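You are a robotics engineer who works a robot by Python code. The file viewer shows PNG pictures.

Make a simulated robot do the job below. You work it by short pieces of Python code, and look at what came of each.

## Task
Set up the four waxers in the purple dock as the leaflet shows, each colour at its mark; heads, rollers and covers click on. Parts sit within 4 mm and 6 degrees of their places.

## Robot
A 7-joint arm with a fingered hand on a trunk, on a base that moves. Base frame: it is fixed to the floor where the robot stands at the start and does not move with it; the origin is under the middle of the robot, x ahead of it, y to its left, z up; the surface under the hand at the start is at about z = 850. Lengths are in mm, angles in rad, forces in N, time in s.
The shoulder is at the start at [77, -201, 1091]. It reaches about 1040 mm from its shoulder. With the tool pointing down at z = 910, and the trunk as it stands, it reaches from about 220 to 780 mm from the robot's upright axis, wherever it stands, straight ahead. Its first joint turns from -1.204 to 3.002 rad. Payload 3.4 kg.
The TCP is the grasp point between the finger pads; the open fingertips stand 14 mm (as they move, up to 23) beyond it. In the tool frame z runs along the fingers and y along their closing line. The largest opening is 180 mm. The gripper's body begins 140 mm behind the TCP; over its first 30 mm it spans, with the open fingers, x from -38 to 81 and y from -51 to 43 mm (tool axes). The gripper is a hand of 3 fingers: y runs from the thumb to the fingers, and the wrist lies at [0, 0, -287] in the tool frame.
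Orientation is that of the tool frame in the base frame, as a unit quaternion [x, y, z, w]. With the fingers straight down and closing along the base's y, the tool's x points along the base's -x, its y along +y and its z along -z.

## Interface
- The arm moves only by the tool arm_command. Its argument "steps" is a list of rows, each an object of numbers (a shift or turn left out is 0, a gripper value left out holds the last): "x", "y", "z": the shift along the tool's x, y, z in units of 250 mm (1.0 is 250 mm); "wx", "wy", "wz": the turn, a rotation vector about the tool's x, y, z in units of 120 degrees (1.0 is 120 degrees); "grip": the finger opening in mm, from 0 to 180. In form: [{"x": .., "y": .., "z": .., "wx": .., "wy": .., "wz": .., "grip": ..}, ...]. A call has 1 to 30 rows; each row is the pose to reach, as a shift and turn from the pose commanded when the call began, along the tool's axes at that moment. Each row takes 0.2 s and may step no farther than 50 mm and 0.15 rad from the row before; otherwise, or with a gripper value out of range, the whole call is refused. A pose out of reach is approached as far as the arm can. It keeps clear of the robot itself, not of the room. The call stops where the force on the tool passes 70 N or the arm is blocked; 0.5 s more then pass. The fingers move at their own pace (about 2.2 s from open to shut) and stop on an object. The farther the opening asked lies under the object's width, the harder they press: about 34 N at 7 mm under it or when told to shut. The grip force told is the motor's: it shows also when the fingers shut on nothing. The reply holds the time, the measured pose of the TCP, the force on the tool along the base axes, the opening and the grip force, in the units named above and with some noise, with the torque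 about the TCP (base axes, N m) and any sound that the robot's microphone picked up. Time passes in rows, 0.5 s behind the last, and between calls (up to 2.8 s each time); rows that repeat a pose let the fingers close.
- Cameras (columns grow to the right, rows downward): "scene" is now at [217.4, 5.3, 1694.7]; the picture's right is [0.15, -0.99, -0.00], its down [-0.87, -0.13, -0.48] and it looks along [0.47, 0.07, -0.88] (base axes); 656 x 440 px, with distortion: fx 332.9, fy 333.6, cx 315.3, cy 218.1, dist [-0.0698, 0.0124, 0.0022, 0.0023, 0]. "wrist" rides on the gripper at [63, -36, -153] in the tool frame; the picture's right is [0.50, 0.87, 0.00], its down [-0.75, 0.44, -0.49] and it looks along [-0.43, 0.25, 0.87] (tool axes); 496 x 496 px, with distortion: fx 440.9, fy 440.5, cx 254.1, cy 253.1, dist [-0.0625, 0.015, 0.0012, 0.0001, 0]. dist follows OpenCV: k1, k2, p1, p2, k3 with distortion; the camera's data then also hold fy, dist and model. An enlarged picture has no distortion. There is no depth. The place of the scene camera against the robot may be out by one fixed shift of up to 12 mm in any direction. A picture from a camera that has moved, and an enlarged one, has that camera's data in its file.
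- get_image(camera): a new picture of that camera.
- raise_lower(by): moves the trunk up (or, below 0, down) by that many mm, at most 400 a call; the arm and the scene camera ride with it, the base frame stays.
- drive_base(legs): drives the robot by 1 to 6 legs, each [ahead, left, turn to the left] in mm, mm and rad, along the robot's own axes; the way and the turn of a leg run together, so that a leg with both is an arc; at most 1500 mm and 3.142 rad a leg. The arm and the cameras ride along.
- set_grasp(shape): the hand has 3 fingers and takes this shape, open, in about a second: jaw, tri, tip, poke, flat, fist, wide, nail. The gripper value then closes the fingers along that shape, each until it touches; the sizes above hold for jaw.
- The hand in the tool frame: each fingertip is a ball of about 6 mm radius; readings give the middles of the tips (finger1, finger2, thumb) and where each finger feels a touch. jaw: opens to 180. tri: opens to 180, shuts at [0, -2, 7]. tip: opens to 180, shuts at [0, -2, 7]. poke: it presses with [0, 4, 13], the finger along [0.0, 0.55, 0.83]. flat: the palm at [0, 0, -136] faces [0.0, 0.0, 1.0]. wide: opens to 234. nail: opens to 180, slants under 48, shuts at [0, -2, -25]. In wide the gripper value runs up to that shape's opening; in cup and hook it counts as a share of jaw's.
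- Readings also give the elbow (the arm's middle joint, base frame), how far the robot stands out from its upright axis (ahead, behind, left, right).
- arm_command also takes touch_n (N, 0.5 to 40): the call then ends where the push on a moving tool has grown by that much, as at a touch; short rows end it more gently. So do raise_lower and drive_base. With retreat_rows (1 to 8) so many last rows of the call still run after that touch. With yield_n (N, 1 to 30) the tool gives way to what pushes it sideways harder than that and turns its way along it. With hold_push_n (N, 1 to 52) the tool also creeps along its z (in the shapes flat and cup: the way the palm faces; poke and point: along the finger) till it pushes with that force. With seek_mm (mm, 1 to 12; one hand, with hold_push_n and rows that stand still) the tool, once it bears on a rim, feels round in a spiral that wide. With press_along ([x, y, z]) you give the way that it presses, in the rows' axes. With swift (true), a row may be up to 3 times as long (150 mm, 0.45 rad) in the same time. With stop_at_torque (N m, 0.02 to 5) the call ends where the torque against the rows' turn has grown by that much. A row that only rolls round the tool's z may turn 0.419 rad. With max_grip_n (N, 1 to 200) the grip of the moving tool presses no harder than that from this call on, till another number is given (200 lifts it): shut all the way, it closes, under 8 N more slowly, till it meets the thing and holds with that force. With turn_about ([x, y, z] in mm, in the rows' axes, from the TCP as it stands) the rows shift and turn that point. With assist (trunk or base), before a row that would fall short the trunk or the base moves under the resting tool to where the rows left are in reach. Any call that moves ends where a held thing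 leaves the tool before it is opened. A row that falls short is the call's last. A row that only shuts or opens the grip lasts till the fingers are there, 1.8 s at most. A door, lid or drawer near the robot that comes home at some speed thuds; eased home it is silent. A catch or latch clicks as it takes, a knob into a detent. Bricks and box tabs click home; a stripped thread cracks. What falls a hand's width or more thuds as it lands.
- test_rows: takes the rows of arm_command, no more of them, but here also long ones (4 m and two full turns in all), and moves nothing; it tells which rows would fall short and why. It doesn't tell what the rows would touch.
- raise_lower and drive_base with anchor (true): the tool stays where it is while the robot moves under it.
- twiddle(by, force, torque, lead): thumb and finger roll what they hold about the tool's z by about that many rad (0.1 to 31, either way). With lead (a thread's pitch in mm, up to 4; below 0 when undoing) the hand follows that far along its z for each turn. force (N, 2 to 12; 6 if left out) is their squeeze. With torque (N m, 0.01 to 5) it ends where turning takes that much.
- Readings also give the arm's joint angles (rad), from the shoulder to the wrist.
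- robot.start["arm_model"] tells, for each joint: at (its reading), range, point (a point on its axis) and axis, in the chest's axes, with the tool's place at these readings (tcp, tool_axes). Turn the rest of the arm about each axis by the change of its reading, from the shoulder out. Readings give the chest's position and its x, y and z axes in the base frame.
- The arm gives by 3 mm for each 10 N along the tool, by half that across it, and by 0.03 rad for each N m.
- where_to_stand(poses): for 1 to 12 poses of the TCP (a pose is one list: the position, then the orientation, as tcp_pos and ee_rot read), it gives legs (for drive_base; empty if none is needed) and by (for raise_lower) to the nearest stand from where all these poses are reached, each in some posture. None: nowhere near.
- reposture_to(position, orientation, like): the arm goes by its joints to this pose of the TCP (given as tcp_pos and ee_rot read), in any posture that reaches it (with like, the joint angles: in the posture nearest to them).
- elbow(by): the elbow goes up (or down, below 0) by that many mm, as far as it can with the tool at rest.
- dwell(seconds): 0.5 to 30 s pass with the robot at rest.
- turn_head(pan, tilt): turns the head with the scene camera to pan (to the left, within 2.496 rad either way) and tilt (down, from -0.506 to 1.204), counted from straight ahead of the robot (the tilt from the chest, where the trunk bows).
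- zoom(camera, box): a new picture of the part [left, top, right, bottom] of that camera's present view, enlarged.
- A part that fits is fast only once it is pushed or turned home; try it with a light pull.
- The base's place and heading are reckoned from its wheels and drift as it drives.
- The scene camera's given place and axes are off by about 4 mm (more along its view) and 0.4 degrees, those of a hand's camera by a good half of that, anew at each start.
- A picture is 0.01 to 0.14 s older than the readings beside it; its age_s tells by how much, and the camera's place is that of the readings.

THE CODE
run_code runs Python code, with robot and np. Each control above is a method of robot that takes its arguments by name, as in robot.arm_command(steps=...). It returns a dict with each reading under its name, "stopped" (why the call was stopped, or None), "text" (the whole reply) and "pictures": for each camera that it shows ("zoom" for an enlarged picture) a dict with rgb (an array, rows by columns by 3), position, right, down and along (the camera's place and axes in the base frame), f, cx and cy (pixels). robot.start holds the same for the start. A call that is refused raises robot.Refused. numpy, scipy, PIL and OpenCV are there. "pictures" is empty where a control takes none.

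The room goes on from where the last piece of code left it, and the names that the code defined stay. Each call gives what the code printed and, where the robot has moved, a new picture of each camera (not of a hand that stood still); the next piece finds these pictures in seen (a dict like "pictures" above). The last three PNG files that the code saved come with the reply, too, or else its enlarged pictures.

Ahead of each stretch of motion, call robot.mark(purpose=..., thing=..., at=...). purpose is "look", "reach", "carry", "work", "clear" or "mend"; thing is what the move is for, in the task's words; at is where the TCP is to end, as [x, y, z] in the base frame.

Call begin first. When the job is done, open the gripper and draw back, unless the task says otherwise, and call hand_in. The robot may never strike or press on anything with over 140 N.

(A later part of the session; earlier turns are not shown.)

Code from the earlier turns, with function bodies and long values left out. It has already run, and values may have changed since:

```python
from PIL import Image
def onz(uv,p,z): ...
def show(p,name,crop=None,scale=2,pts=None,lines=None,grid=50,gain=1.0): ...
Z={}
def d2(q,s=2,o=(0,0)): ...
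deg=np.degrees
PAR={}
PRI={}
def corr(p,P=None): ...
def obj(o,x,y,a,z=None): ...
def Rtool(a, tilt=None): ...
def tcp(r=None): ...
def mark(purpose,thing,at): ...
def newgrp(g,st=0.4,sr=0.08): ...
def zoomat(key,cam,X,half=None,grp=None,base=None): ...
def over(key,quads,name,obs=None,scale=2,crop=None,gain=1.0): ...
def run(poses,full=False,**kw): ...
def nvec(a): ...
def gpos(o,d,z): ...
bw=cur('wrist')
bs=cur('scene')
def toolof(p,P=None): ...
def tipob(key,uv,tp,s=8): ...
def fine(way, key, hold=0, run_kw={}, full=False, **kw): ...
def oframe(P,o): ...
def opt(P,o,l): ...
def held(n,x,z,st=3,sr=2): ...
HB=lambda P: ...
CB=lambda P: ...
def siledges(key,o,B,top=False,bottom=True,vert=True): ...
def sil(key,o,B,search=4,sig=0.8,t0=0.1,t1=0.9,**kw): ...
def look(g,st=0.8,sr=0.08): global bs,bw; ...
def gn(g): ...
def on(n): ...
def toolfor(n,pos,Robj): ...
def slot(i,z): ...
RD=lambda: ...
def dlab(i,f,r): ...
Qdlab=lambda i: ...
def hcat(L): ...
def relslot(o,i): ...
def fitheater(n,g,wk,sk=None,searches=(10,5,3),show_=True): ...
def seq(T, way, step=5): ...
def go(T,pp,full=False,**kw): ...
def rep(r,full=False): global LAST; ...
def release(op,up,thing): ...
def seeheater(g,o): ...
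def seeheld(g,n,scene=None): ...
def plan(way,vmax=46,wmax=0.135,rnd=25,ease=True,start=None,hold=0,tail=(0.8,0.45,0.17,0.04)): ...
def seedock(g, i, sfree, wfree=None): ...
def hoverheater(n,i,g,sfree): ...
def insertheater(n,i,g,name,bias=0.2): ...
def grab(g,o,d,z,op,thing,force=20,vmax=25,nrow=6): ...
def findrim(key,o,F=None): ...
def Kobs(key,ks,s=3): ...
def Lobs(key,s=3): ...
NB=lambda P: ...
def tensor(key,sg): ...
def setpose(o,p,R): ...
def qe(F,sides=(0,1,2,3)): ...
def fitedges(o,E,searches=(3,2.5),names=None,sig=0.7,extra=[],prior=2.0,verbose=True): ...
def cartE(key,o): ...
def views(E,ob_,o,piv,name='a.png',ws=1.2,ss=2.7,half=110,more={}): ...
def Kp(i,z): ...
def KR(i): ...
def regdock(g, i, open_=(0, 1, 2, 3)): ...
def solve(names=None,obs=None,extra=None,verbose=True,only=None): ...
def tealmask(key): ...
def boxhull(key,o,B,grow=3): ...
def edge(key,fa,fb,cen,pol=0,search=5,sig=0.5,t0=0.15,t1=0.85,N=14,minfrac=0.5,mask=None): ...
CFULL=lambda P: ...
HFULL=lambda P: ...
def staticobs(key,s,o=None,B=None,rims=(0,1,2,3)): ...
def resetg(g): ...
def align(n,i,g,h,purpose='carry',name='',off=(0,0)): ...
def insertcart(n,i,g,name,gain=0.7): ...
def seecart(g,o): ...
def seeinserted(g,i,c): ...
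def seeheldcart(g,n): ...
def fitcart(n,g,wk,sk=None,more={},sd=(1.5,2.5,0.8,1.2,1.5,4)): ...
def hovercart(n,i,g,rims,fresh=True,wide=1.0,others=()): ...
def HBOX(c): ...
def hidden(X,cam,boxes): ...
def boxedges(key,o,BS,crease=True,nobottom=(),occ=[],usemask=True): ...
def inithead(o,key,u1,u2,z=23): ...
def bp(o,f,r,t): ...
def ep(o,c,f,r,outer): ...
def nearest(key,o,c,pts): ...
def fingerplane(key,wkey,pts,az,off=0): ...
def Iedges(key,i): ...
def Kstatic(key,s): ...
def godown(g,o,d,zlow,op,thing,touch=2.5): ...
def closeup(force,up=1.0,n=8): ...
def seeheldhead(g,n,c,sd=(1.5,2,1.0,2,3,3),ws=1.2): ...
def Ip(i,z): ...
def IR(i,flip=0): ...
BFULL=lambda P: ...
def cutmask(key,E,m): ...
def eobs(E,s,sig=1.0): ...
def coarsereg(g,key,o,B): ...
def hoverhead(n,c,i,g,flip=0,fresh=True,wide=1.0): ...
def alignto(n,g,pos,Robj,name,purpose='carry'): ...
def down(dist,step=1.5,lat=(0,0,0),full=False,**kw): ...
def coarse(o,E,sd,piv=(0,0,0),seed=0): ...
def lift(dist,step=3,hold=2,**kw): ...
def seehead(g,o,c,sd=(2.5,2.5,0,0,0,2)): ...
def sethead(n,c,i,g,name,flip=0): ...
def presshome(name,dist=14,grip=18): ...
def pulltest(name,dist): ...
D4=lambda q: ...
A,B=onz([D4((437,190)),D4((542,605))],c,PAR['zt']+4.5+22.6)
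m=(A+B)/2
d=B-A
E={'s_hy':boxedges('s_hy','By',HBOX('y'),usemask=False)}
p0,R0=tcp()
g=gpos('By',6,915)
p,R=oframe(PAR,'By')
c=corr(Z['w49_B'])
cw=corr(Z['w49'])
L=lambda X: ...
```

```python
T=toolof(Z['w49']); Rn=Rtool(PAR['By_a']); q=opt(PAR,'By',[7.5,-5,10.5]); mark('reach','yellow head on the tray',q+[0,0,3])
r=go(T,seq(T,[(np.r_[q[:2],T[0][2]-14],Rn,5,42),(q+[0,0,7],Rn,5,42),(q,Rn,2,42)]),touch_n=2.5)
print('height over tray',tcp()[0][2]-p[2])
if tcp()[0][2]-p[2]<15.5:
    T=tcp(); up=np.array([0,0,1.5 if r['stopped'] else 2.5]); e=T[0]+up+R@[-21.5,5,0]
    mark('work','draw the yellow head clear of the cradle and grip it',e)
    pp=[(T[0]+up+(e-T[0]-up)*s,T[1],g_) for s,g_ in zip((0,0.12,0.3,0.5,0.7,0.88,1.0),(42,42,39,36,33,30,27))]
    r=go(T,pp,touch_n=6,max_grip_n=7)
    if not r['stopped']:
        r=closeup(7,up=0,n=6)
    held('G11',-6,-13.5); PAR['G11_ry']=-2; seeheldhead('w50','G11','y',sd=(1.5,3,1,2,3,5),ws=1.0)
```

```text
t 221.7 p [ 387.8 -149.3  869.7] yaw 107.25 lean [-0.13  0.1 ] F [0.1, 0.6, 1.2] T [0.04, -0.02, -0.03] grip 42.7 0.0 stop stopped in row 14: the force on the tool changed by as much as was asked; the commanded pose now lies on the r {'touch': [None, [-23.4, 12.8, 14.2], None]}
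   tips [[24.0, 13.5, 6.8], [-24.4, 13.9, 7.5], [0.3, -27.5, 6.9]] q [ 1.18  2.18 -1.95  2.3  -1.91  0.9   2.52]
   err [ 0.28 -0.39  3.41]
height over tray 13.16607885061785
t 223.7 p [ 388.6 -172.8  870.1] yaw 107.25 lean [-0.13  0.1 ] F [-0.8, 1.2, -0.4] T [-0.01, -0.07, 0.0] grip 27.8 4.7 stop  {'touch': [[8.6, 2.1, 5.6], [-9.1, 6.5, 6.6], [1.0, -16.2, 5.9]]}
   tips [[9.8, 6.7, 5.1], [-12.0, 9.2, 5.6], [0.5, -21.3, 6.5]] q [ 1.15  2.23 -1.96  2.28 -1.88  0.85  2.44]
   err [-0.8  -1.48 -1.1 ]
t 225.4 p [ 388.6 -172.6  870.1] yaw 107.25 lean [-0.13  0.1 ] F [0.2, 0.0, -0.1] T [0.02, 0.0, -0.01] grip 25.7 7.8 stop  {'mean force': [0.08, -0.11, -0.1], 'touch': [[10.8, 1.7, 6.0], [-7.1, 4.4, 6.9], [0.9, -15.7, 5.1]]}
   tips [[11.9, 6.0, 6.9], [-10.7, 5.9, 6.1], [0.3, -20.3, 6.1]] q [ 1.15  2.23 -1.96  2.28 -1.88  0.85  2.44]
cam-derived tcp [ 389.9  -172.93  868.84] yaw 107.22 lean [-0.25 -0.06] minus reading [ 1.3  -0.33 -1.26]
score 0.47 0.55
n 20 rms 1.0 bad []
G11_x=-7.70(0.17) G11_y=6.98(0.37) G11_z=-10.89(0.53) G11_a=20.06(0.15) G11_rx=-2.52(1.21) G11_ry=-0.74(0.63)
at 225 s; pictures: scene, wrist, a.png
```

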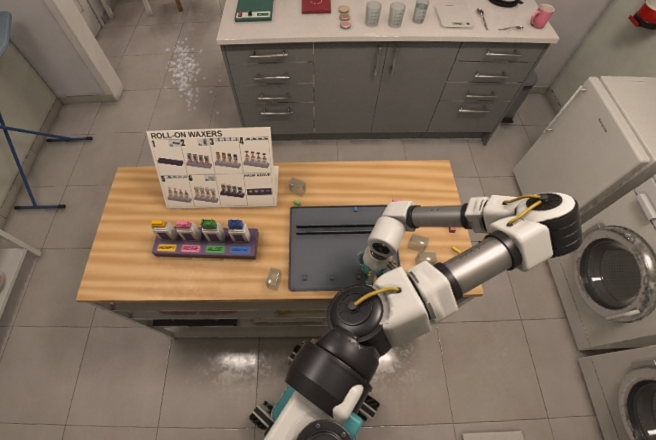

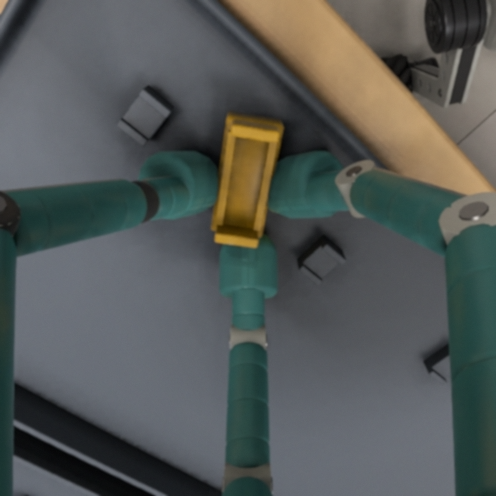

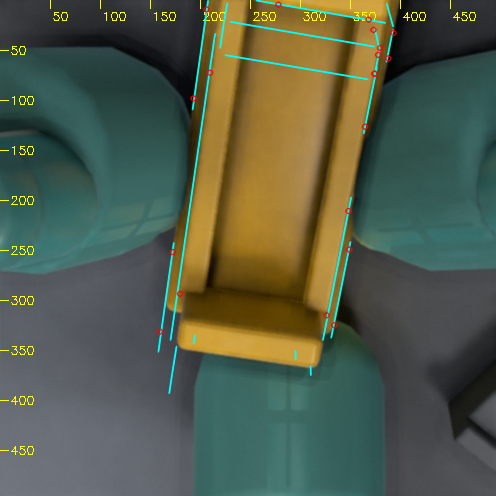

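```python
held('G11',-6,-13); PAR.update(G11_y=13,G11_a=21,G11_x=-11); seeheldhead('w50','G11','y',sd=(2,3,0.7,1,1.5,3),ws=1.0)
pn,Rn_=oframe(PAR,'G11@w50'); print(pn,deg(np.arctan2(Rn_[1,0],Rn_[0,0])), L(pn))
```

```text
cam-derived tcp [ 389.9  -172.93  868.84] yaw 107.22 lean [-0.25 -0.06] minus reading [ 1.3  -0.33 -1.26]
score 0.93 0.96
n 44 rms 1.14 bad []
G11_x=-9.74(0.08) G11_y=12.61(0.10) G11_z=-12.01(0.23) G11_a=20.02(0.08) G11_rx=-1.95(0.24) G11_ry=-0.36(0.28)
[ 380.69 -185.97  856.88] 127.23705561316251 [[-23.6, 12.5]]
at 225 s; pictures: a.png
```

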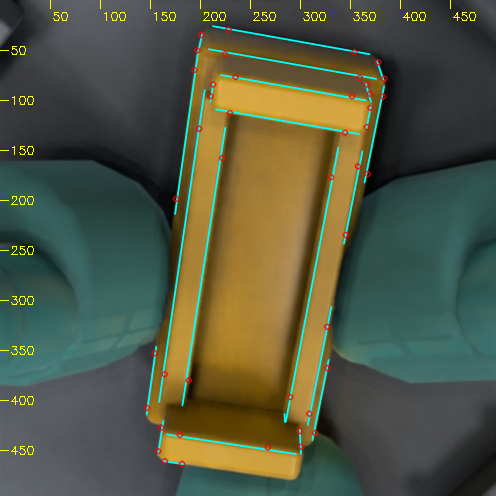

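```python
T=toolof(Z['w50']); sh=R@[-4,-42,0]; hn=pn+sh; an=127.2
mark('mend','yellow head to a free spot, to grip it at its middle',T[0]+sh)
pp=plan([(T[0]+sh*0.15+[0,0,2.5],None),(T[0]+sh*0.85+[0,0,2.5],None),(T[0]+sh,None)],start=T,vmax=20,rnd=8)
r=go(T,pp)
r=rep(robot.arm_command(steps=[{'grip':50}]))
look('w51'); obj('By',hn[0],hn[1],an,4.5); seehead('w51','By','y',sd=(1.5,1.5,0,0,0,3))
T=toolof(Z['w51']); q=gpos('By',6.3,T[0][2]+0.5); print(q-T[0])
```

```text
t 226.9 p [ 430.1 -163.8  869.2] yaw 107.13 lean [-0.24  0.08] F [-0.2, 0.7, 1.4] T [-0.02, -0.03, -0.01] grip 25.0 6.8 stop  {'touch': [[11.3, 2.3, 6.1], [-7.6, 4.1, 6.1], [1.1, -15.3, 6.1]]}
   tips [[11.9, 6.0, 6.9], [-11.5, 4.8, 5.9], [0.3, -20.3, 6.1]] q [ 1.15  2.18 -1.9   2.18 -1.78  0.87  2.36]
   err [ 0.2   0.17 -0.9 ]
t 228.3 p [ 430.  -163.8  869.3] yaw 107.25 lean [-0.13  0.1 ] F [-0.6, -0.2, 1.1] T [-0.02, -0.02, 0.0] grip 50.0 0.1 stop  {'mean force': [0.06, 0.05, 0.13]}
   tips [[26.9, 14.4, 6.8], [-26.5, 15.2, 7.3], [-0.4, -31.3, 7.2]] q [ 1.15  2.18 -1.9   2.18 -1.78  0.87  2.36]
cam-derived tcp [ 431.15 -165.19  869.99] yaw 107.14 lean [-0.11 -0.02] minus reading [ 1.15 -1.39  0.69]
cam-derived tcp [ 431.15 -165.19  869.99] yaw 107.14 lean [-0.11 -0.02] minus reading [ 1.15 -1.39  0.69]
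score 0.92
n 38 rms 1.04 bad []
By_x=421.51(0.05) By_y=-178.86(0.05) By_a=127.96(0.07)
tz -0.3013423756390059
[-13.51  -8.7    0.5 ]
at 228 s; pictures: scene, wrist, a.png
```

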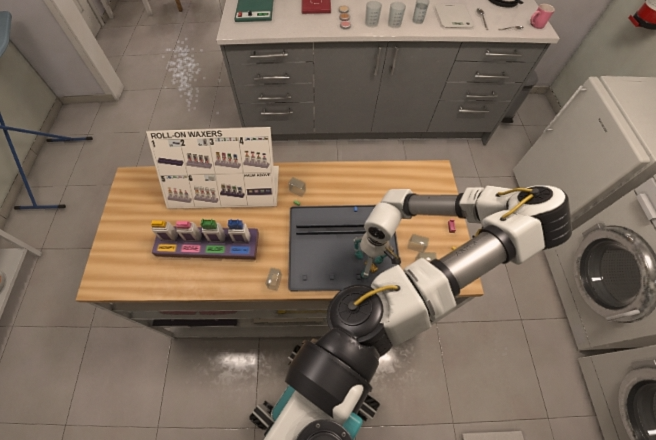

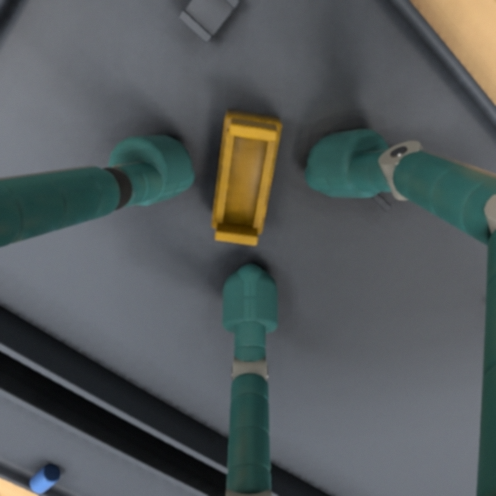

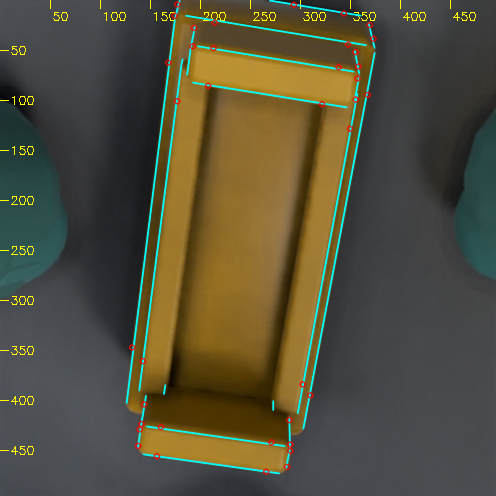

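```python
mark('mend','grip the yellow head at its middle',q)
r=go(T,plan([(q+[0,0,0.5],PAR['By_a'],48)],start=T,vmax=10,wmax=0.12),touch_n=6)
if not r['stopped']:
    r=closeup(7,up=-0.5)
    held('G11',-6,-13.5); PAR['G11_ry']=-2; seeheldhead('w52','G11','y',ws=1.0)
```

```text
t 230.0 p [ 417.9 -171.9  871.6] yaw 127.70 lean [-0.15  0.07] F [-0.7, 0.5, -0.4] T [0.02, 0.0, -0.04] grip 48.4 0.0 stop  
   tips [[26.3, 14.8, 7.5], [-26.5, 15.2, 7.3], [-0.4, -31.3, 7.2]] q [ 1.1   2.2  -1.9   2.21 -1.81  0.83  2.02]
   err [1.41 0.6  1.3 ]
t 232.4 p [ 416.6 -171.9  870.2] yaw 127.70 lean [-0.07  0.22] F [-0.2, -0.2, -0.6] T [0.0, 0.0, -0.01] grip 24.5 7.7 stop  {'mean force': [-0.14, -0.04, 0.31], 'touch': [[11.3, 4.2, 7.0], [-11.4, 2.6, 6.0], [0.4, -16.0, 7.2]]}
   tips [[11.0, 8.5, 6.1], [-10.8, 8.6, 5.8], [-0.1, -20.1, 7.2]] q [ 1.1   2.2  -1.91  2.21 -1.81  0.83  2.03]
cam-derived tcp [ 416.92 -172.71  869.92] yaw 127.63 lean [ 0.08 -0.02] minus reading [ 0.32 -0.81 -0.28]
score 0.95 0.96
n 34 rms 1.14 bad []
G11_x=-7.28(0.08) G11_y=-0.80(0.28) G11_z=-12.55(0.39) G11_a=-1.11(0.11) G11_rx=0.77(0.43) G11_ry=-1.75(0.21)
at 232 s; pictures: scene, wrist, a.png
```

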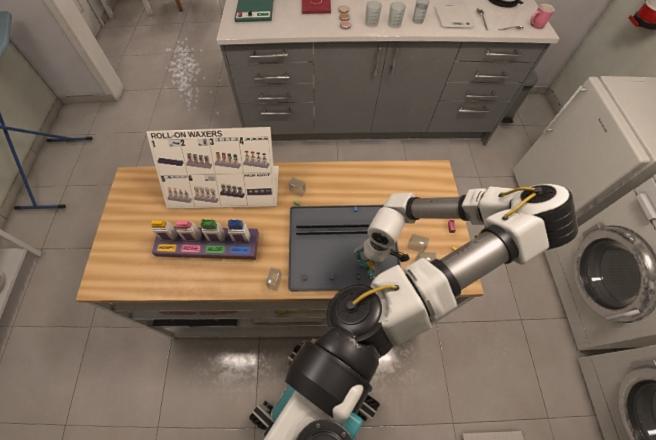

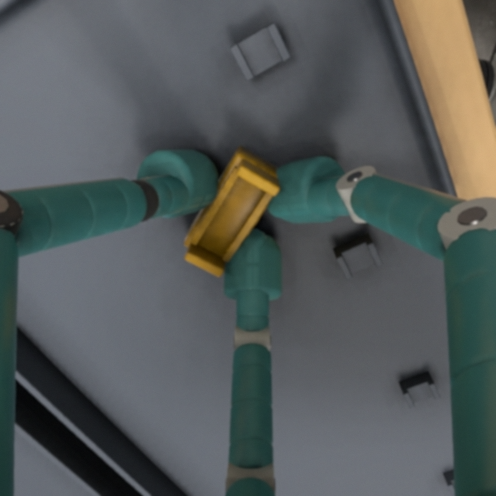

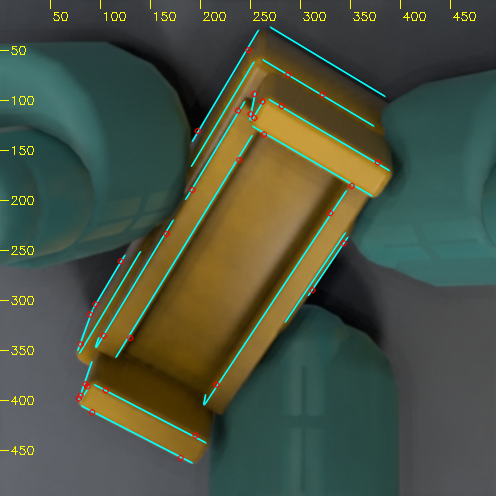

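```python
PAR['G11_z']-=0.8
p0,R0=tcp(); ph,Rh=toolfor('G11',Ip(0,PAR['cHt']+10),IR(0))
mark('carry','yellow head onto the yellow cartridge',ph-[0,0,16])
r=run(plan([(p0+[0,0,45],None),(p0+[12,90,130],Rtool(140)),([445,180,1052],Rh),(ph+[-2,-40,32],Rh),(ph+[0,-3,12],Rh),(ph,Rh)],rnd=35))
rel,rot=hoverhead('G11','y',0,'w53')
```

```text
t 237.8 p [ 459.   529.3 1017.3] yaw 183.97 lean [1.93 0.55] F [-0.2, -0.4, -1.0] T [-0.02, -0.03, 0.01] grip 24.1 6.4 stop  {'touch': [[10.8, 1.3, 6.8], [-12.2, 2.0, 6.2], [0.1, -17.8, 6.9]]}
   tips [[11.2, 6.8, 6.5], [-12.3, 5.8, 6.6], [0.4, -21.2, 6.6]] q [ 1.42  0.38 -1.19  0.76 -1.94  1.67  1.31]
   err [-3.29 -0.25 -3.07] [-0.34 -0.23  0.02]
cam-derived tcp [ 460.91  529.05 1018.01] yaw 183.91 lean [2.03 0.51] minus reading [ 1.91 -0.25  0.71]
n 108 rms 0.86 bad [(13, 'w53_G', 3.0)]
G11_x=-7.90(0.10) G11_y=-2.24(0.17) G11_z=-14.60(0.32) G11_a=-1.01(0.15) G11_rx=0.83(0.26) G11_ry=-3.88(0.35) I0_x=468.84(0.22) I0_y=530.40(0.16) I0_z=20.04(0.10) I0_a=182.69(0.47)
score 0.93 0.94 g [-0.3, -0.66, -0.52, 0.0, 0.01, 0.01] 
rel to seat: pos [-0.01 -0.89 12.53] rot [ 0.49 -1.82  0.23]
at 238 s; pictures: scene, wrist, a.png
```

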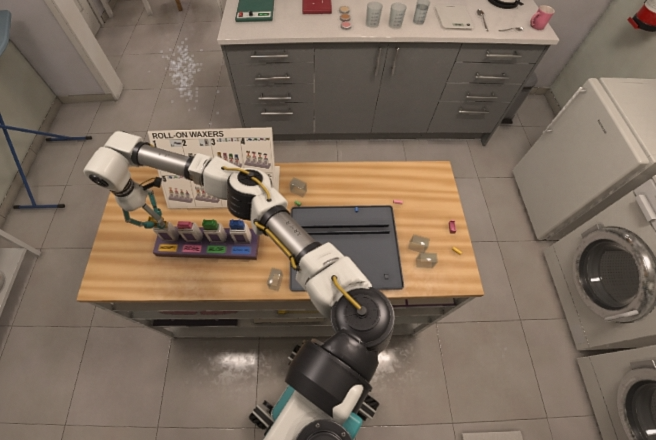

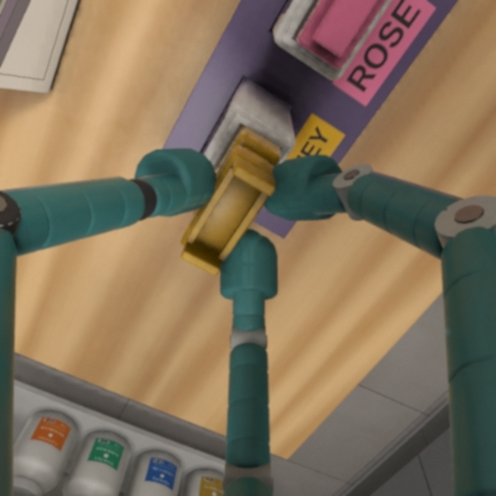

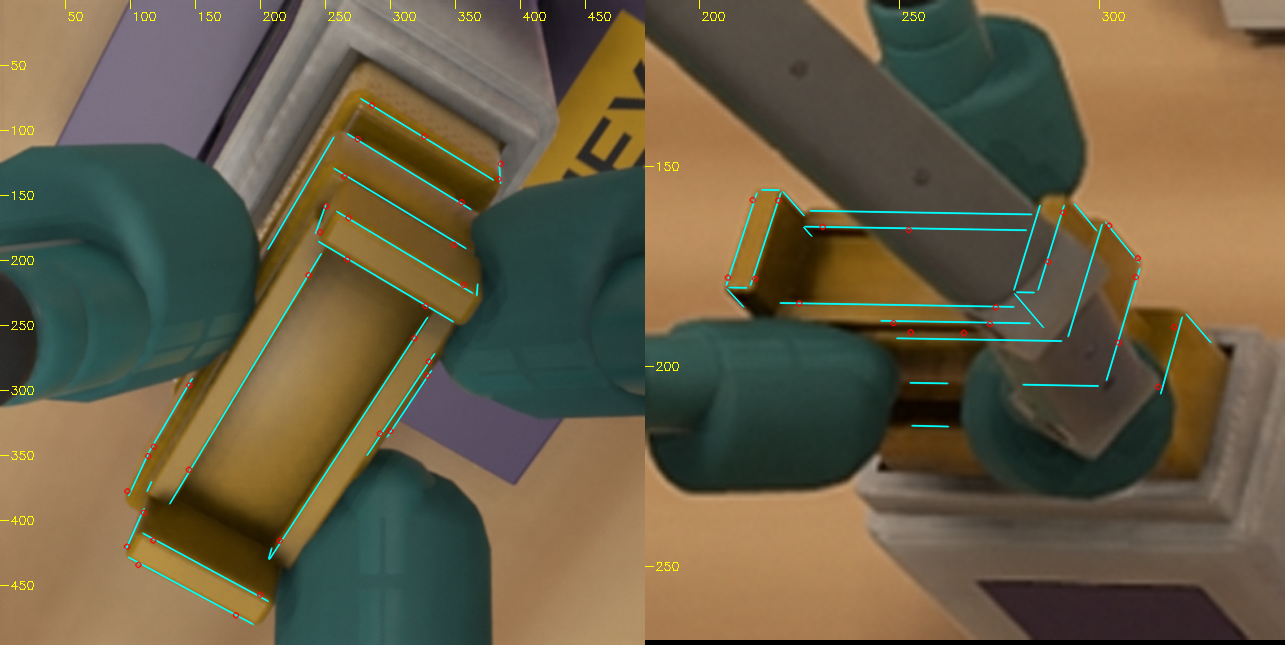

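```python
def finishhead(n,c,i,g,g2,name,flip=0):
    global r,rel,rot
    r=sethead(n,c,i,g,name+' onto its cartridge',flip)
    rel,rot=hoverhead(n,c,i,g2,flip=flip,wide=1.0)
    if rel[2]<4.8 and np.abs(rot).max()<4:
        z0=tcp()[0][2]; r=presshome('the %s onto its cartridge'%name)
        if 'snap' in str(r.get('heard')):
            r=pulltest('the '+name,(14-(z0-tcp()[0][2]) if not r['stopped'] else 4)+3)
finishhead('G11','y',0,'w53','w54','yellow head')
```

```text
t 240.1 p [ 458.3  527.4 1009. ] yaw 183.86 lean [3.52 1.42] F [0.7, -0.6, 2.2] T [0.03, 0.02, 0.04] grip 24.4 7.1 stop stopped in row 9: the force on the tool changed by as much as was asked; the commanded pose now lies on the ro {'touch': [[11.2, 1.8, 6.8], [-12.0, 2.0, 5.8], [0.5, -18.7, 7.0]]}
   tips [[11.2, 6.8, 6.5], [-12.3, 5.8, 6.6], [0.4, -21.2, 6.6]] q [ 1.41  0.4  -1.2   0.81 -1.96  1.64  1.35]
   err [-0.28 -0.9   7.52]
cam-derived tcp [ 458.5   527.5  1009.27] yaw 183.80 lean [3.59 1.29] minus reading [0.2  0.1  0.27]
n 104 rms 0.94 bad [(29, 'Sw54', 3.0), (34, 'Sw54', 3.3), (45, 'Sw54', 3.0)]
G11_x=-8.23(0.10) G11_y=-2.73(0.16) G11_z=-14.12(0.30) G11_a=-1.44(0.15) G11_rx=-2.17(0.26) G11_ry=-3.35(0.36) I0_x=468.82(0.50) I0_y=530.48(0.16) I0_z=20.04(0.10) I0_a=182.66(0.43)
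score 0.95 1.0 g [0.95, 0.24, -0.78, -0.0, -0.03, 0.02] 
rel to seat: pos [ 0.37 -0.85  4.28] rot [-3.22  0.28 -0.14]
t 242.7 p [ 457.1  529.2 1002.6] yaw 183.93 lean [3.67 1.59] F [-0.7, -0.3, 13.7] T [-0.02, -0.04, 0.0] grip 27.0 17.7 stop  {'touch': [[5.2, 0.9, 7.8], [-9.0, 0.0, 7.2], [0.4, -19.9, 6.7]], 'heard': 'snap'}
   tips [[5.3, 3.9, 4.6], [-8.0, 4.1, 3.3], [0.6, -21.2, 6.0]] q [ 1.4   0.39 -1.2   0.81 -1.96  1.63  1.35]
   err [-1.2  1.8  7.6]
t 243.9 p [ 457.9  528.7 1005. ] yaw 183.78 lean [3.52 1.25] F [-0.7, -0.4, 0.2] T [0.0, 0.02, 0.0] grip 26.0 17.6 stop  {'mean force': [-0.02, 0.48, -1.02], 'touch': [[5.8, 1.2, 7.8], [-9.0, -0.1, 7.1], [0.7, -20.2, 4.8]]}
   tips [[5.5, 5.0, 4.7], [-8.7, 4.1, 4.5], [0.6, -21.2, 6.0]] q [ 1.4   0.4  -1.2   0.81 -1.96  1.64  1.35]
   err [ 0.8 -0.5 -8.2]
at 244 s; pictures: scene, wrist, a.png
```

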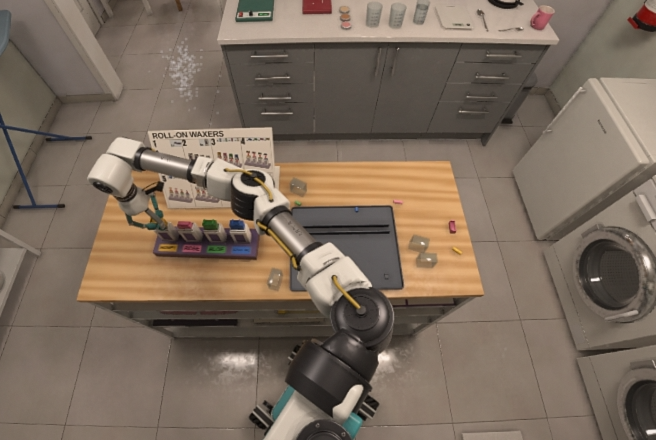

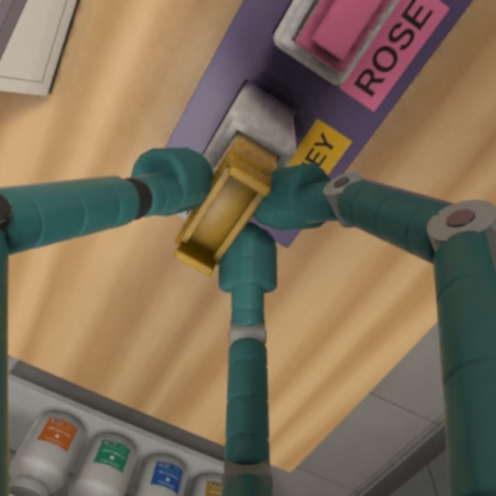

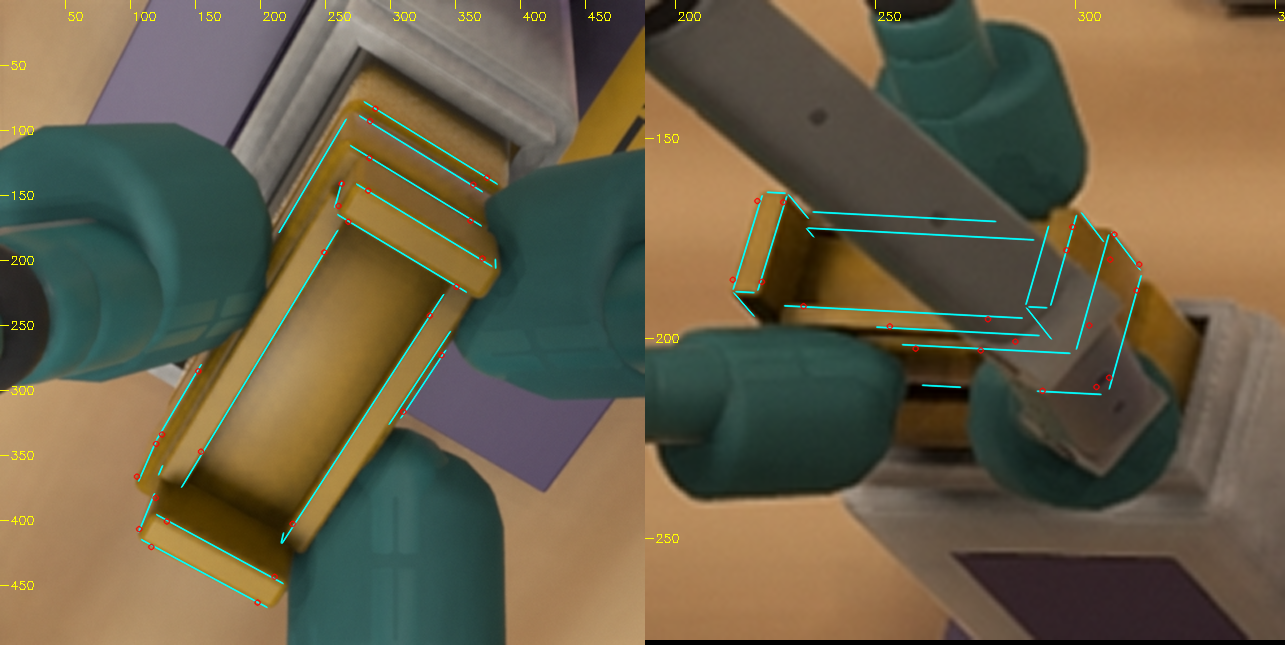

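```python
p0,R0=tcp()
release(46,35,'yellow head on its cartridge')
g=gpos('Bp',5.5,912); mark('reach','pink head',gpos('Bp',5.5,866))
r=run(plan([(p0+[0,0,34],None,46),(p0+[3,-40,48],Rtool(181),46),([520,100,1045],145,46),(g+[-8,50,55],95,46),(g+[0,4,20],PAR['Bp_a'],46),(g,None,46)],rnd=35))
seehead('w55','Bp','p',sd=(3,3,0,0,0,2))
```

```text
t 245.4 p [ 457.6  528.1 1005.2] yaw 183.86 lean [3.6  1.34] F [0.5, -0.2, -0.3] T [0.01, 0.0, 0.04] grip 47.1 0.1 stop  {'mean force': [-0.39, -0.06, -0.52]}
   tips [[23.9, 14.9, 6.8], [-24.6, 14.9, 7.5], [0.6, -30.0, 7.7]] q [ 1.4   0.4  -1.2   0.81 -1.96  1.64  1.35]
t 252.0 p [ 601.5 -464.5  914.8] yaw 90.34 lean [ 0.11 -0.11] F [-0.5, 0.3, -0.2] T [-0.02, 0.0, 0.02] grip 47.3 0.1 stop  
   tips [[23.9, 14.9, 6.8], [-24.6, 14.9, 7.5], [0.6, -30.0, 7.7]] q [ 1.35  2.33 -2.    1.25 -1.2   1.06  1.42]
   err [ 2.3  -0.21  2.8 ] [-0.11 -0.11  0.32]
cam-derived tcp [ 600.92 -465.71  914.88] yaw 90.37 lean [ 0.09 -0.19] minus reading [-0.58 -1.21  0.08]
score 0.88
n 38 rms 1.01 bad []
Bp_x=594.01(0.09) Bp_y=-472.26(0.06) Bp_a=89.88(0.10)
tz -0.2380606612831685
at 252 s; pictures: scene, wrist, a.png
```

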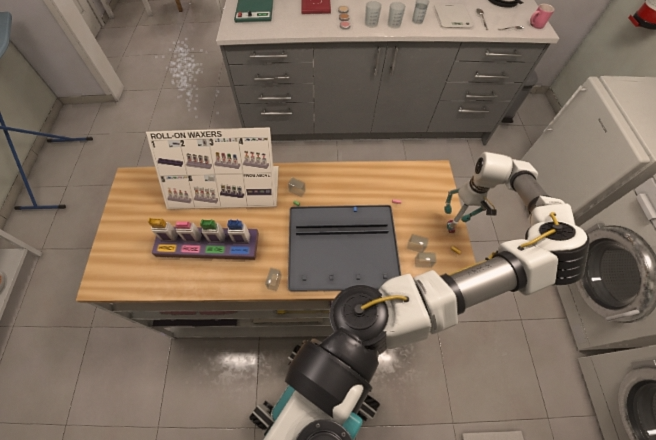

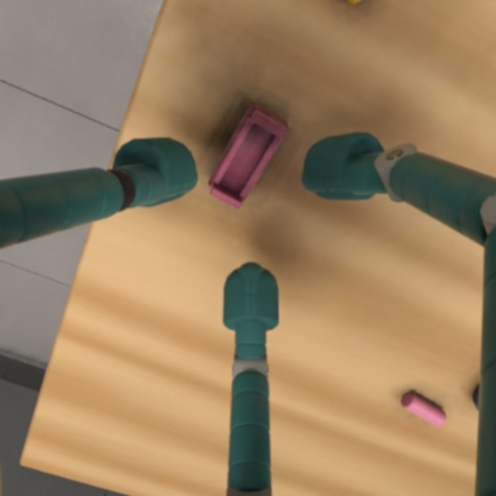

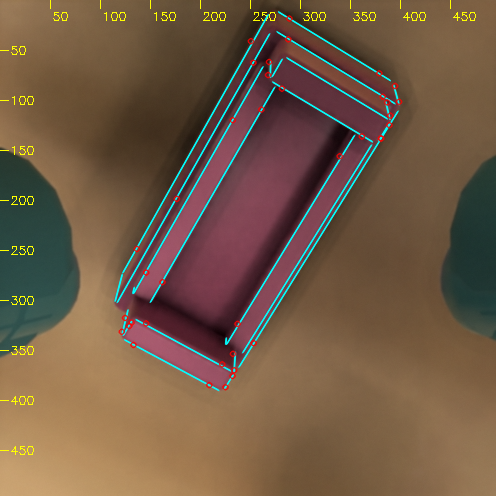

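```python
zoomat('w55_rp','wrist',(688,-283,858),41,'w55',bw); newgrp('S55',1.5,0.1)
zoomat('S55_L','scene',Kp(0,90)+[0,-50,0],None,'S55',bs); zoomat('S55_R','scene',Kp(3,90)+[0,50,0],None,'S55',bs)
r=godown('w55','Bp',6.0,862.5,46,'pink head')
mark('work','grip the pink head',tcp()[0])
if tcp()[0][2]<868.5:
    r=closeup(7,up=1.0 if r['stopped'] else 2.0)
    held('G12',-6,-13.5); PAR['G12_ry']=-2.5; seeheldhead('w56','G12','p',ws=1.0)
```

```text
t 255.7 p [ 592.9 -464.5  865.2] yaw 89.77 lean [ 0.23 -0.  ] F [-0.4, 0.0, 0.5] T [0.0, -0.01, 0.04] grip 47.3 0.1 stop stopped in row 15: the force on the tool changed by as much as was asked; the commanded pose now lies on the r {'touch': [[27.0, 14.1, 15.3], None, None]}
   tips [[25.9, 15.1, 7.4], [-24.6, 14.9, 7.5], [0.6, -30.0, 7.7]] q [ 1.43  2.29 -2.13  1.22 -1.2   0.98  1.41]
   err [-1.71  0.55  2.54]
t 257.9 p [ 594.9 -464.4  864.7] yaw 89.77 lean [ 0.23 -0.  ] F [0.5, -0.6, 1.3] T [0.0, 0.04, -0.02] grip 21.2 1.7 stop  {'mean force': [0.27, -0.01, 0.64], 'touch': [None, [-8.8, 2.6, 10.4], [1.3, -19.1, 7.2]]}
   tips [[17.9, 10.7, 7.8], [-8.1, 6.7, 9.0], [-0.1, -24.0, 7.4]] q [ 1.43  2.29 -2.13  1.23 -1.2   0.98  1.42]
cam-derived tcp [ 596.02 -464.81  865.38] yaw 89.77 lean [ 0.22 -0.1 ] minus reading [ 1.12 -0.41  0.68]
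score 0.8 0.91
n 36 rms 1.29 bad []
G12_x=-10.19(0.07) G12_y=3.58(0.12) G12_z=-13.76(0.26) G12_a=9.09(0.11) G12_rx=0.37(0.23) G12_ry=-0.32(0.25)
at 258 s; pictures: scene, wrist, a.png
```

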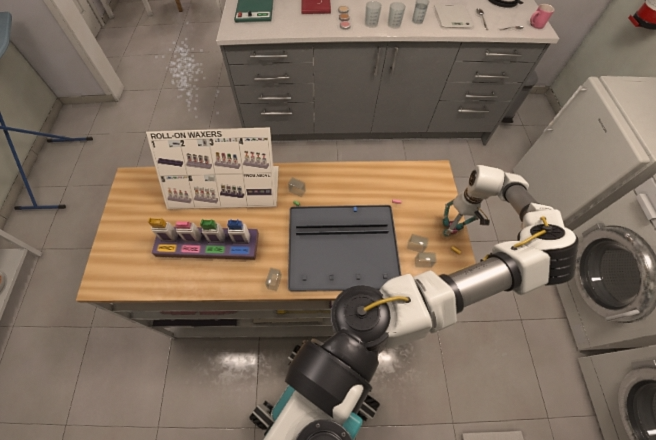

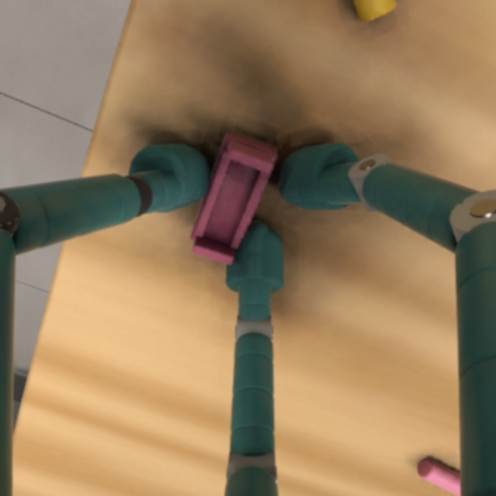

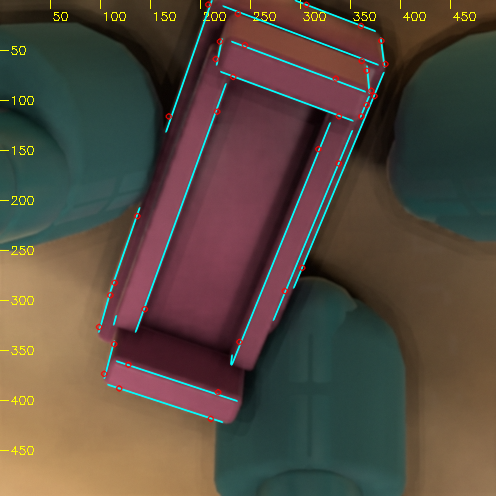

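```python
r=rep(robot.dwell(seconds=1.0))
seeheldhead('w56','G12','p',sd=(1.5,2,1,2,3,5),ws=1.0)
```

```text
t 258.9 p [ 594.  -465.4  865.6] yaw 89.77 lean [ 0.23 -0.  ] F [0.2, -0.3, -0.5] T [-0.02, 0.01, 0.02] grip 18.8 6.8 stop  {'mean force': [0.08, -0.04, 0.06], 'touch': [[5.9, 3.3, 6.6], [-1.8, 3.7, 7.5], [1.7, -17.7, 7.1]]}
   tips [[9.8, 6.4, 4.9], [-2.3, 7.4, 5.9], [0.2, -21.4, 6.8]] q [ 1.43  2.29 -2.13  1.23 -1.2   0.98  1.42]
cam-derived tcp [ 595.87 -464.85  864.81] yaw 89.78 lean [ 0.16 -0.11] minus reading [ 1.87  0.55 -0.79]
score 0.93 0.95
n 38 rms 1.37 bad []
G12_x=-9.24(0.08) G12_y=4.61(0.13) G12_z=-12.98(0.25) G12_a=13.12(0.11) G12_rx=-0.13(0.24) G12_ry=-0.96(0.27)
at 259 s; pictures: scene, wrist, a.png
```

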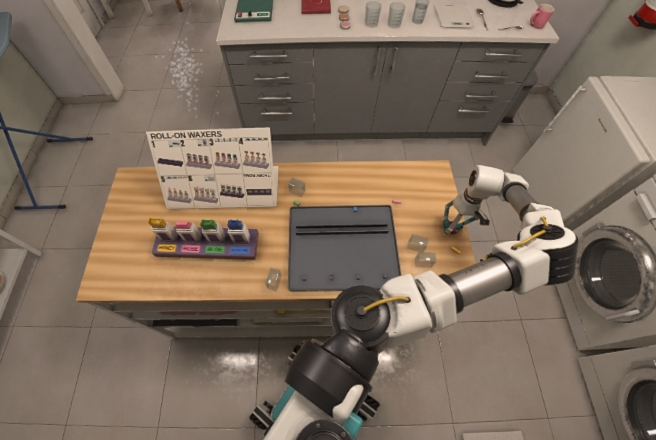

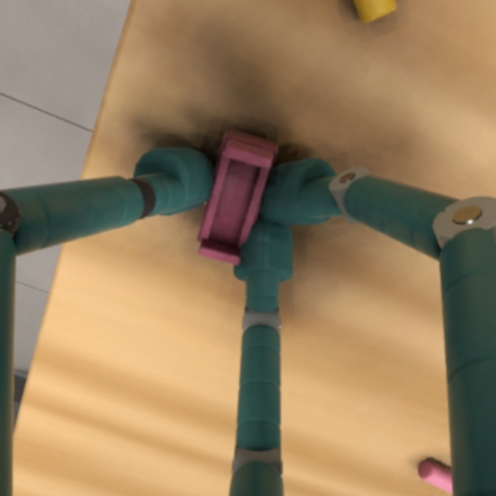

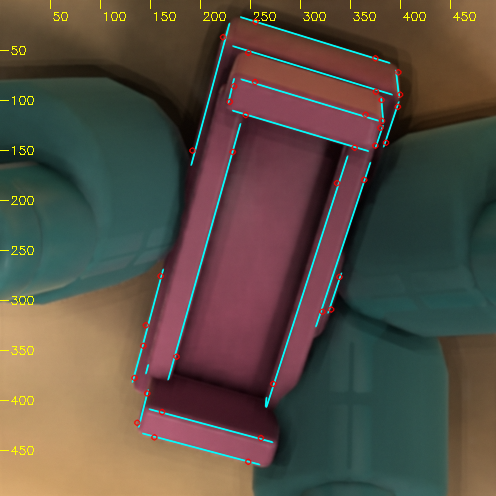

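```python
PAR['G12_z']-=0.6
p0,R0=tcp(); ph,Rh=toolfor('G12',Ip(1,PAR['cHt']+10),IR(1))
mark('carry','pink head onto the pink cartridge',ph-[0,0,16])
r=run(plan([(p0+[0,0,45],None),(p0+[-10,80,120],Rtool(100)),([490,170,1052],Rh),(ph+[2,-40,32],Rh),(ph+[0,-3,12],Rh),(ph,Rh)],rnd=35))
rel,rot=hoverhead('G12','p',1,'w57',wide=1.5)
```

```text
t 265.2 p [ 468.8  453.7 1022.4] yaw 169.61 lean [ 0.79 -0.23] F [-0.5, 0.8, -1.0] T [0.03, -0.02, 0.03] grip 22.1 6.7 stop  {'touch': [[6.8, 0.0, 4.5], [-2.7, 2.1, 6.5], [2.0, -18.7, 7.6]]}
   tips [[7.8, 4.1, 5.4], [-3.6, 6.2, 6.0], [0.1, -23.2, 7.0]] q [ 1.31  0.58 -1.06  1.1  -1.96  1.77  1.65]
   err [4.13 1.02 1.71] [ 0.06  0.13 -0.28]
cam-derived tcp [ 469.27  453.02 1021.93] yaw 169.65 lean [ 0.81 -0.29] minus reading [ 0.47 -0.68 -0.47]
n 144 rms 0.93 bad []
G12_x=-10.17(0.09) G12_y=4.31(0.13) G12_z=-11.86(0.26) G12_a=10.00(0.10) G12_rx=-0.29(0.26) G12_ry=-3.00(0.27) I1_x=472.29(0.18) I1_y=447.50(0.14) I1_z=20.02(0.10) I1_a=183.00(0.41)
score 0.9 0.92 g [0.17, 0.21, -0.71, -0.01, 0.02, -0.01] 
rel to seat: pos [-6.46  0.75 18.85] rot [-0.58 -2.1  -3.36]
at 265 s; pictures: scene, wrist, a.png
```

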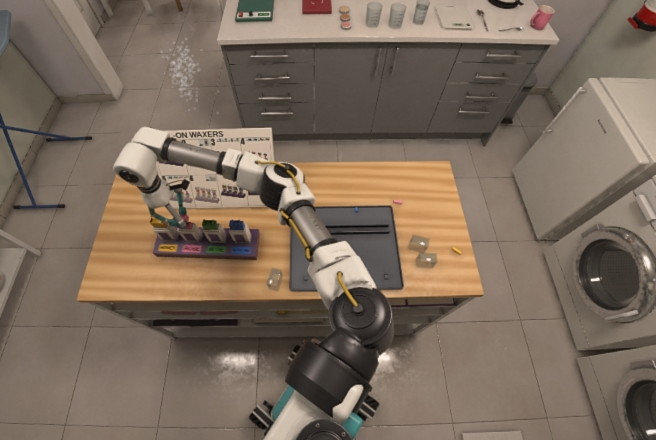

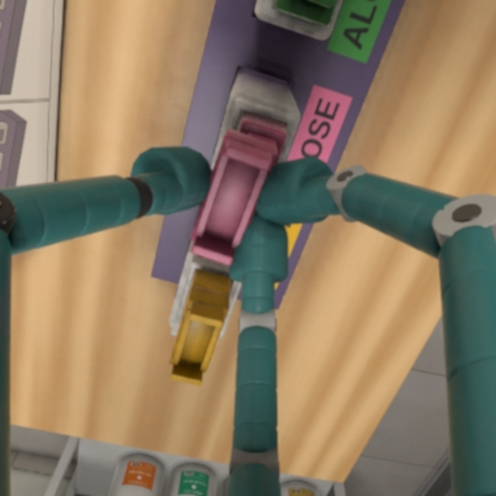

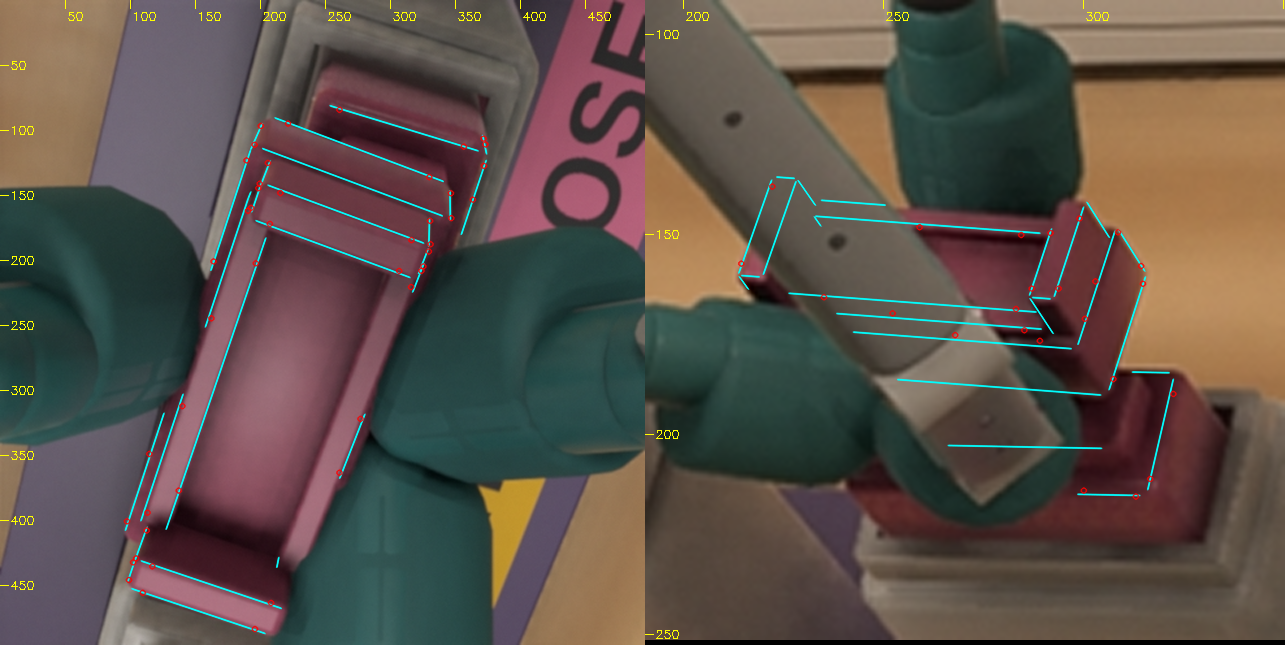

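```python
I1keep=[PAR[n] for n in on('I1')]
PAR['I1_x']=0.7*PAR['I1_x']+0.3*473.3; PAR['I1_y']=0.7*PAR['I1_y']+0.3*446.4
r=alignto('G12','w57',Ip(1,PAR['cH']+10.5),IR(1),'pink head onto the pink cartridge')
rel,rot=hoverhead('G12','p',1,'w58',wide=0.7)
```

```text
t 266.3 p [ 462.1  453.3 1012.9] yaw 172.79 lean [ 2.8  -0.58] F [0.0, -0.4, -0.7] T [-0.01, 0.02, -0.03] grip 22.1 6.9 stop  {'touch': [[7.6, 0.5, 5.3], [-4.0, 2.0, 6.7], [1.5, -19.1, 7.0]]}
   tips [[7.8, 4.1, 5.4], [-3.6, 6.2, 6.0], [0.1, -23.2, 7.0]] q [ 1.3   0.58 -1.09  1.13 -1.98  1.77  1.63]
   err [ 0.26  0.   -0.73]
cam-derived tcp [ 463.03  451.91 1013.31] yaw 172.87 lean [ 2.84 -0.6 ] minus reading [ 0.93 -1.39  0.41]
n 148 rms 1.03 bad []
G12_x=-10.26(0.09) G12_y=4.33(0.13) G12_z=-11.99(0.26) G12_a=10.04(0.10) G12_rx=0.43(0.24) G12_ry=-2.57(0.28) I1_x=472.59(0.18) I1_y=446.85(0.14) I1_z=20.05(0.10) I1_a=182.69(0.42)
score 0.92 0.94 g [-0.29, 1.16, -1.34, -0.05, -0.03, 0.04] 
rel to seat: pos [-0.45 -0.36  9.78] rot [0.76 0.23 0.24]
at 266 s; pictures: scene, wrist, a.png
```

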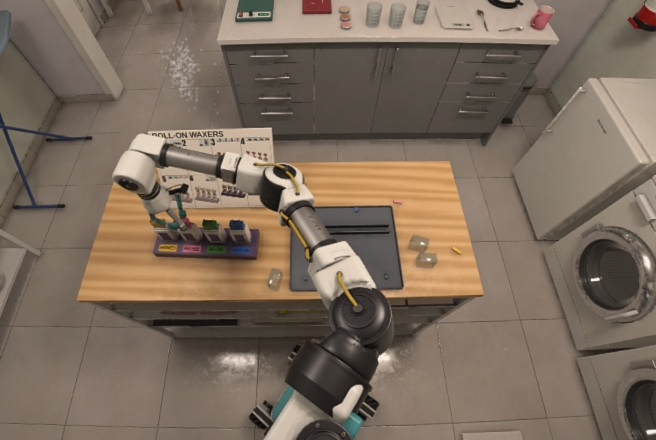

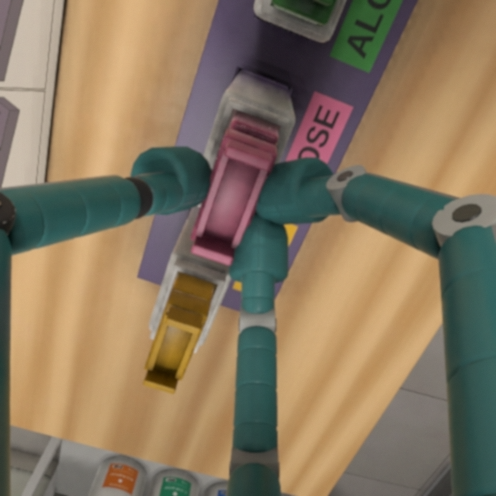

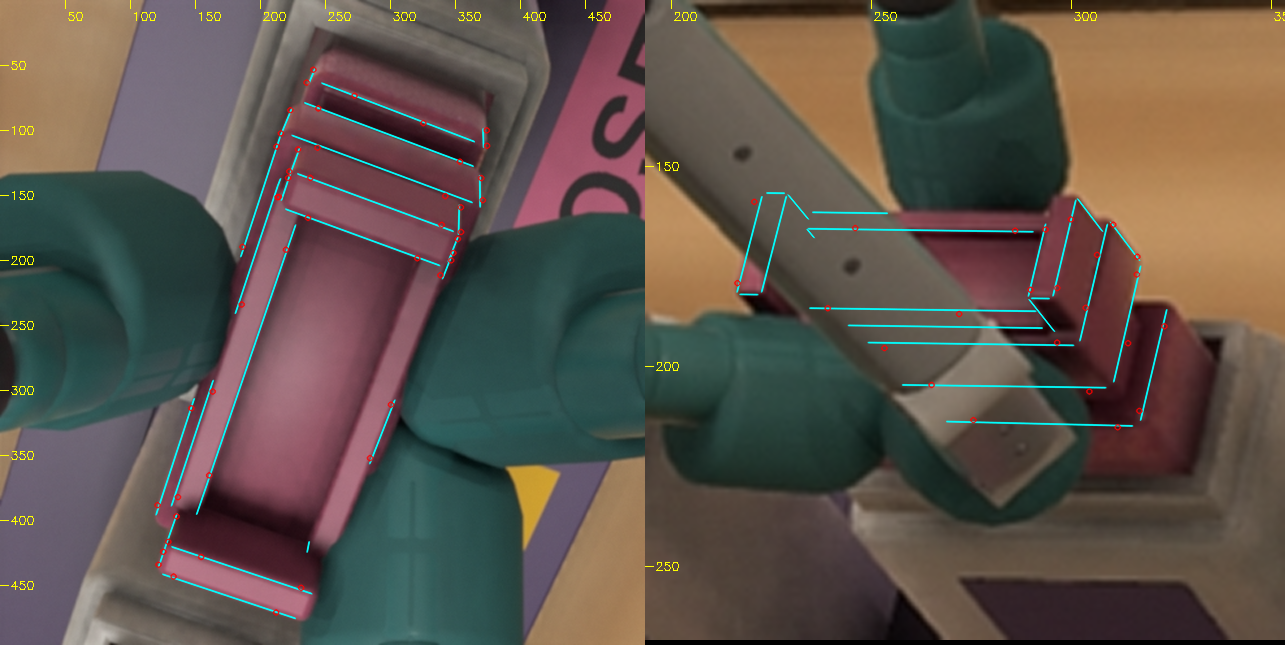

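```python
finishhead('G12','p',1,'w58','w59','pink head')
Image.fromarray(hcat([show(Z[k],None,scale=0.9,gain=1.2) for k in ('w44_rg','w44_rb','w55_rp')])).save('b.png')
Image.fromarray(hcat([show(Z[k],None,scale=0.9,gain=1.2) for k in ('w13_ry','w13_rp','w27_rb')])).save('c.png')
```

```text
t 268.6 p [ 461.9  453.5 1007.3] yaw 172.77 lean [ 2.6 -0. ] F [0.9, 0.4, 2.0] T [-0.04, -0.04, 0.02] grip 21.9 7.1 stop stopped in row 9: the force on the tool changed by as much as was asked; the commanded pose now lies on the ro {'touch': [[7.5, -0.3, 5.6], [-3.6, 1.8, 7.1], [0.7, -20.5, 6.6]]}
   tips [[9.0, 3.6, 4.6], [-2.1, 5.4, 6.2], [0.1, -23.2, 7.0]] q [ 1.29  0.58 -1.09  1.14 -1.98  1.75  1.63]
   err [0.15 0.69 7.06]
cam-derived tcp [ 462.04  453.14 1006.38] yaw 172.82 lean [ 2.83 -0.11] minus reading [ 0.14 -0.36 -0.92]
n 140 rms 0.86 bad []
G12_x=-10.68(0.09) G12_y=5.30(0.14) G12_z=-11.34(0.26) G12_a=9.78(0.10) G12_rx=6.61(0.24) G12_ry=-1.65(0.28) I1_x=471.71(0.20) I1_y=446.91(0.14) I1_z=20.09(0.10) I1_a=182.48(0.43)
score 0.78 0.94 g [-0.43, -0.38, 0.23, -0.04, -0.03, 0.04] 
rel to seat: pos [-0.4  0.9  5. ] rot [ 6.5   0.11 -0.  ]
at 269 s; pictures: scene, wrist, a.png, b.png, c.png
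```

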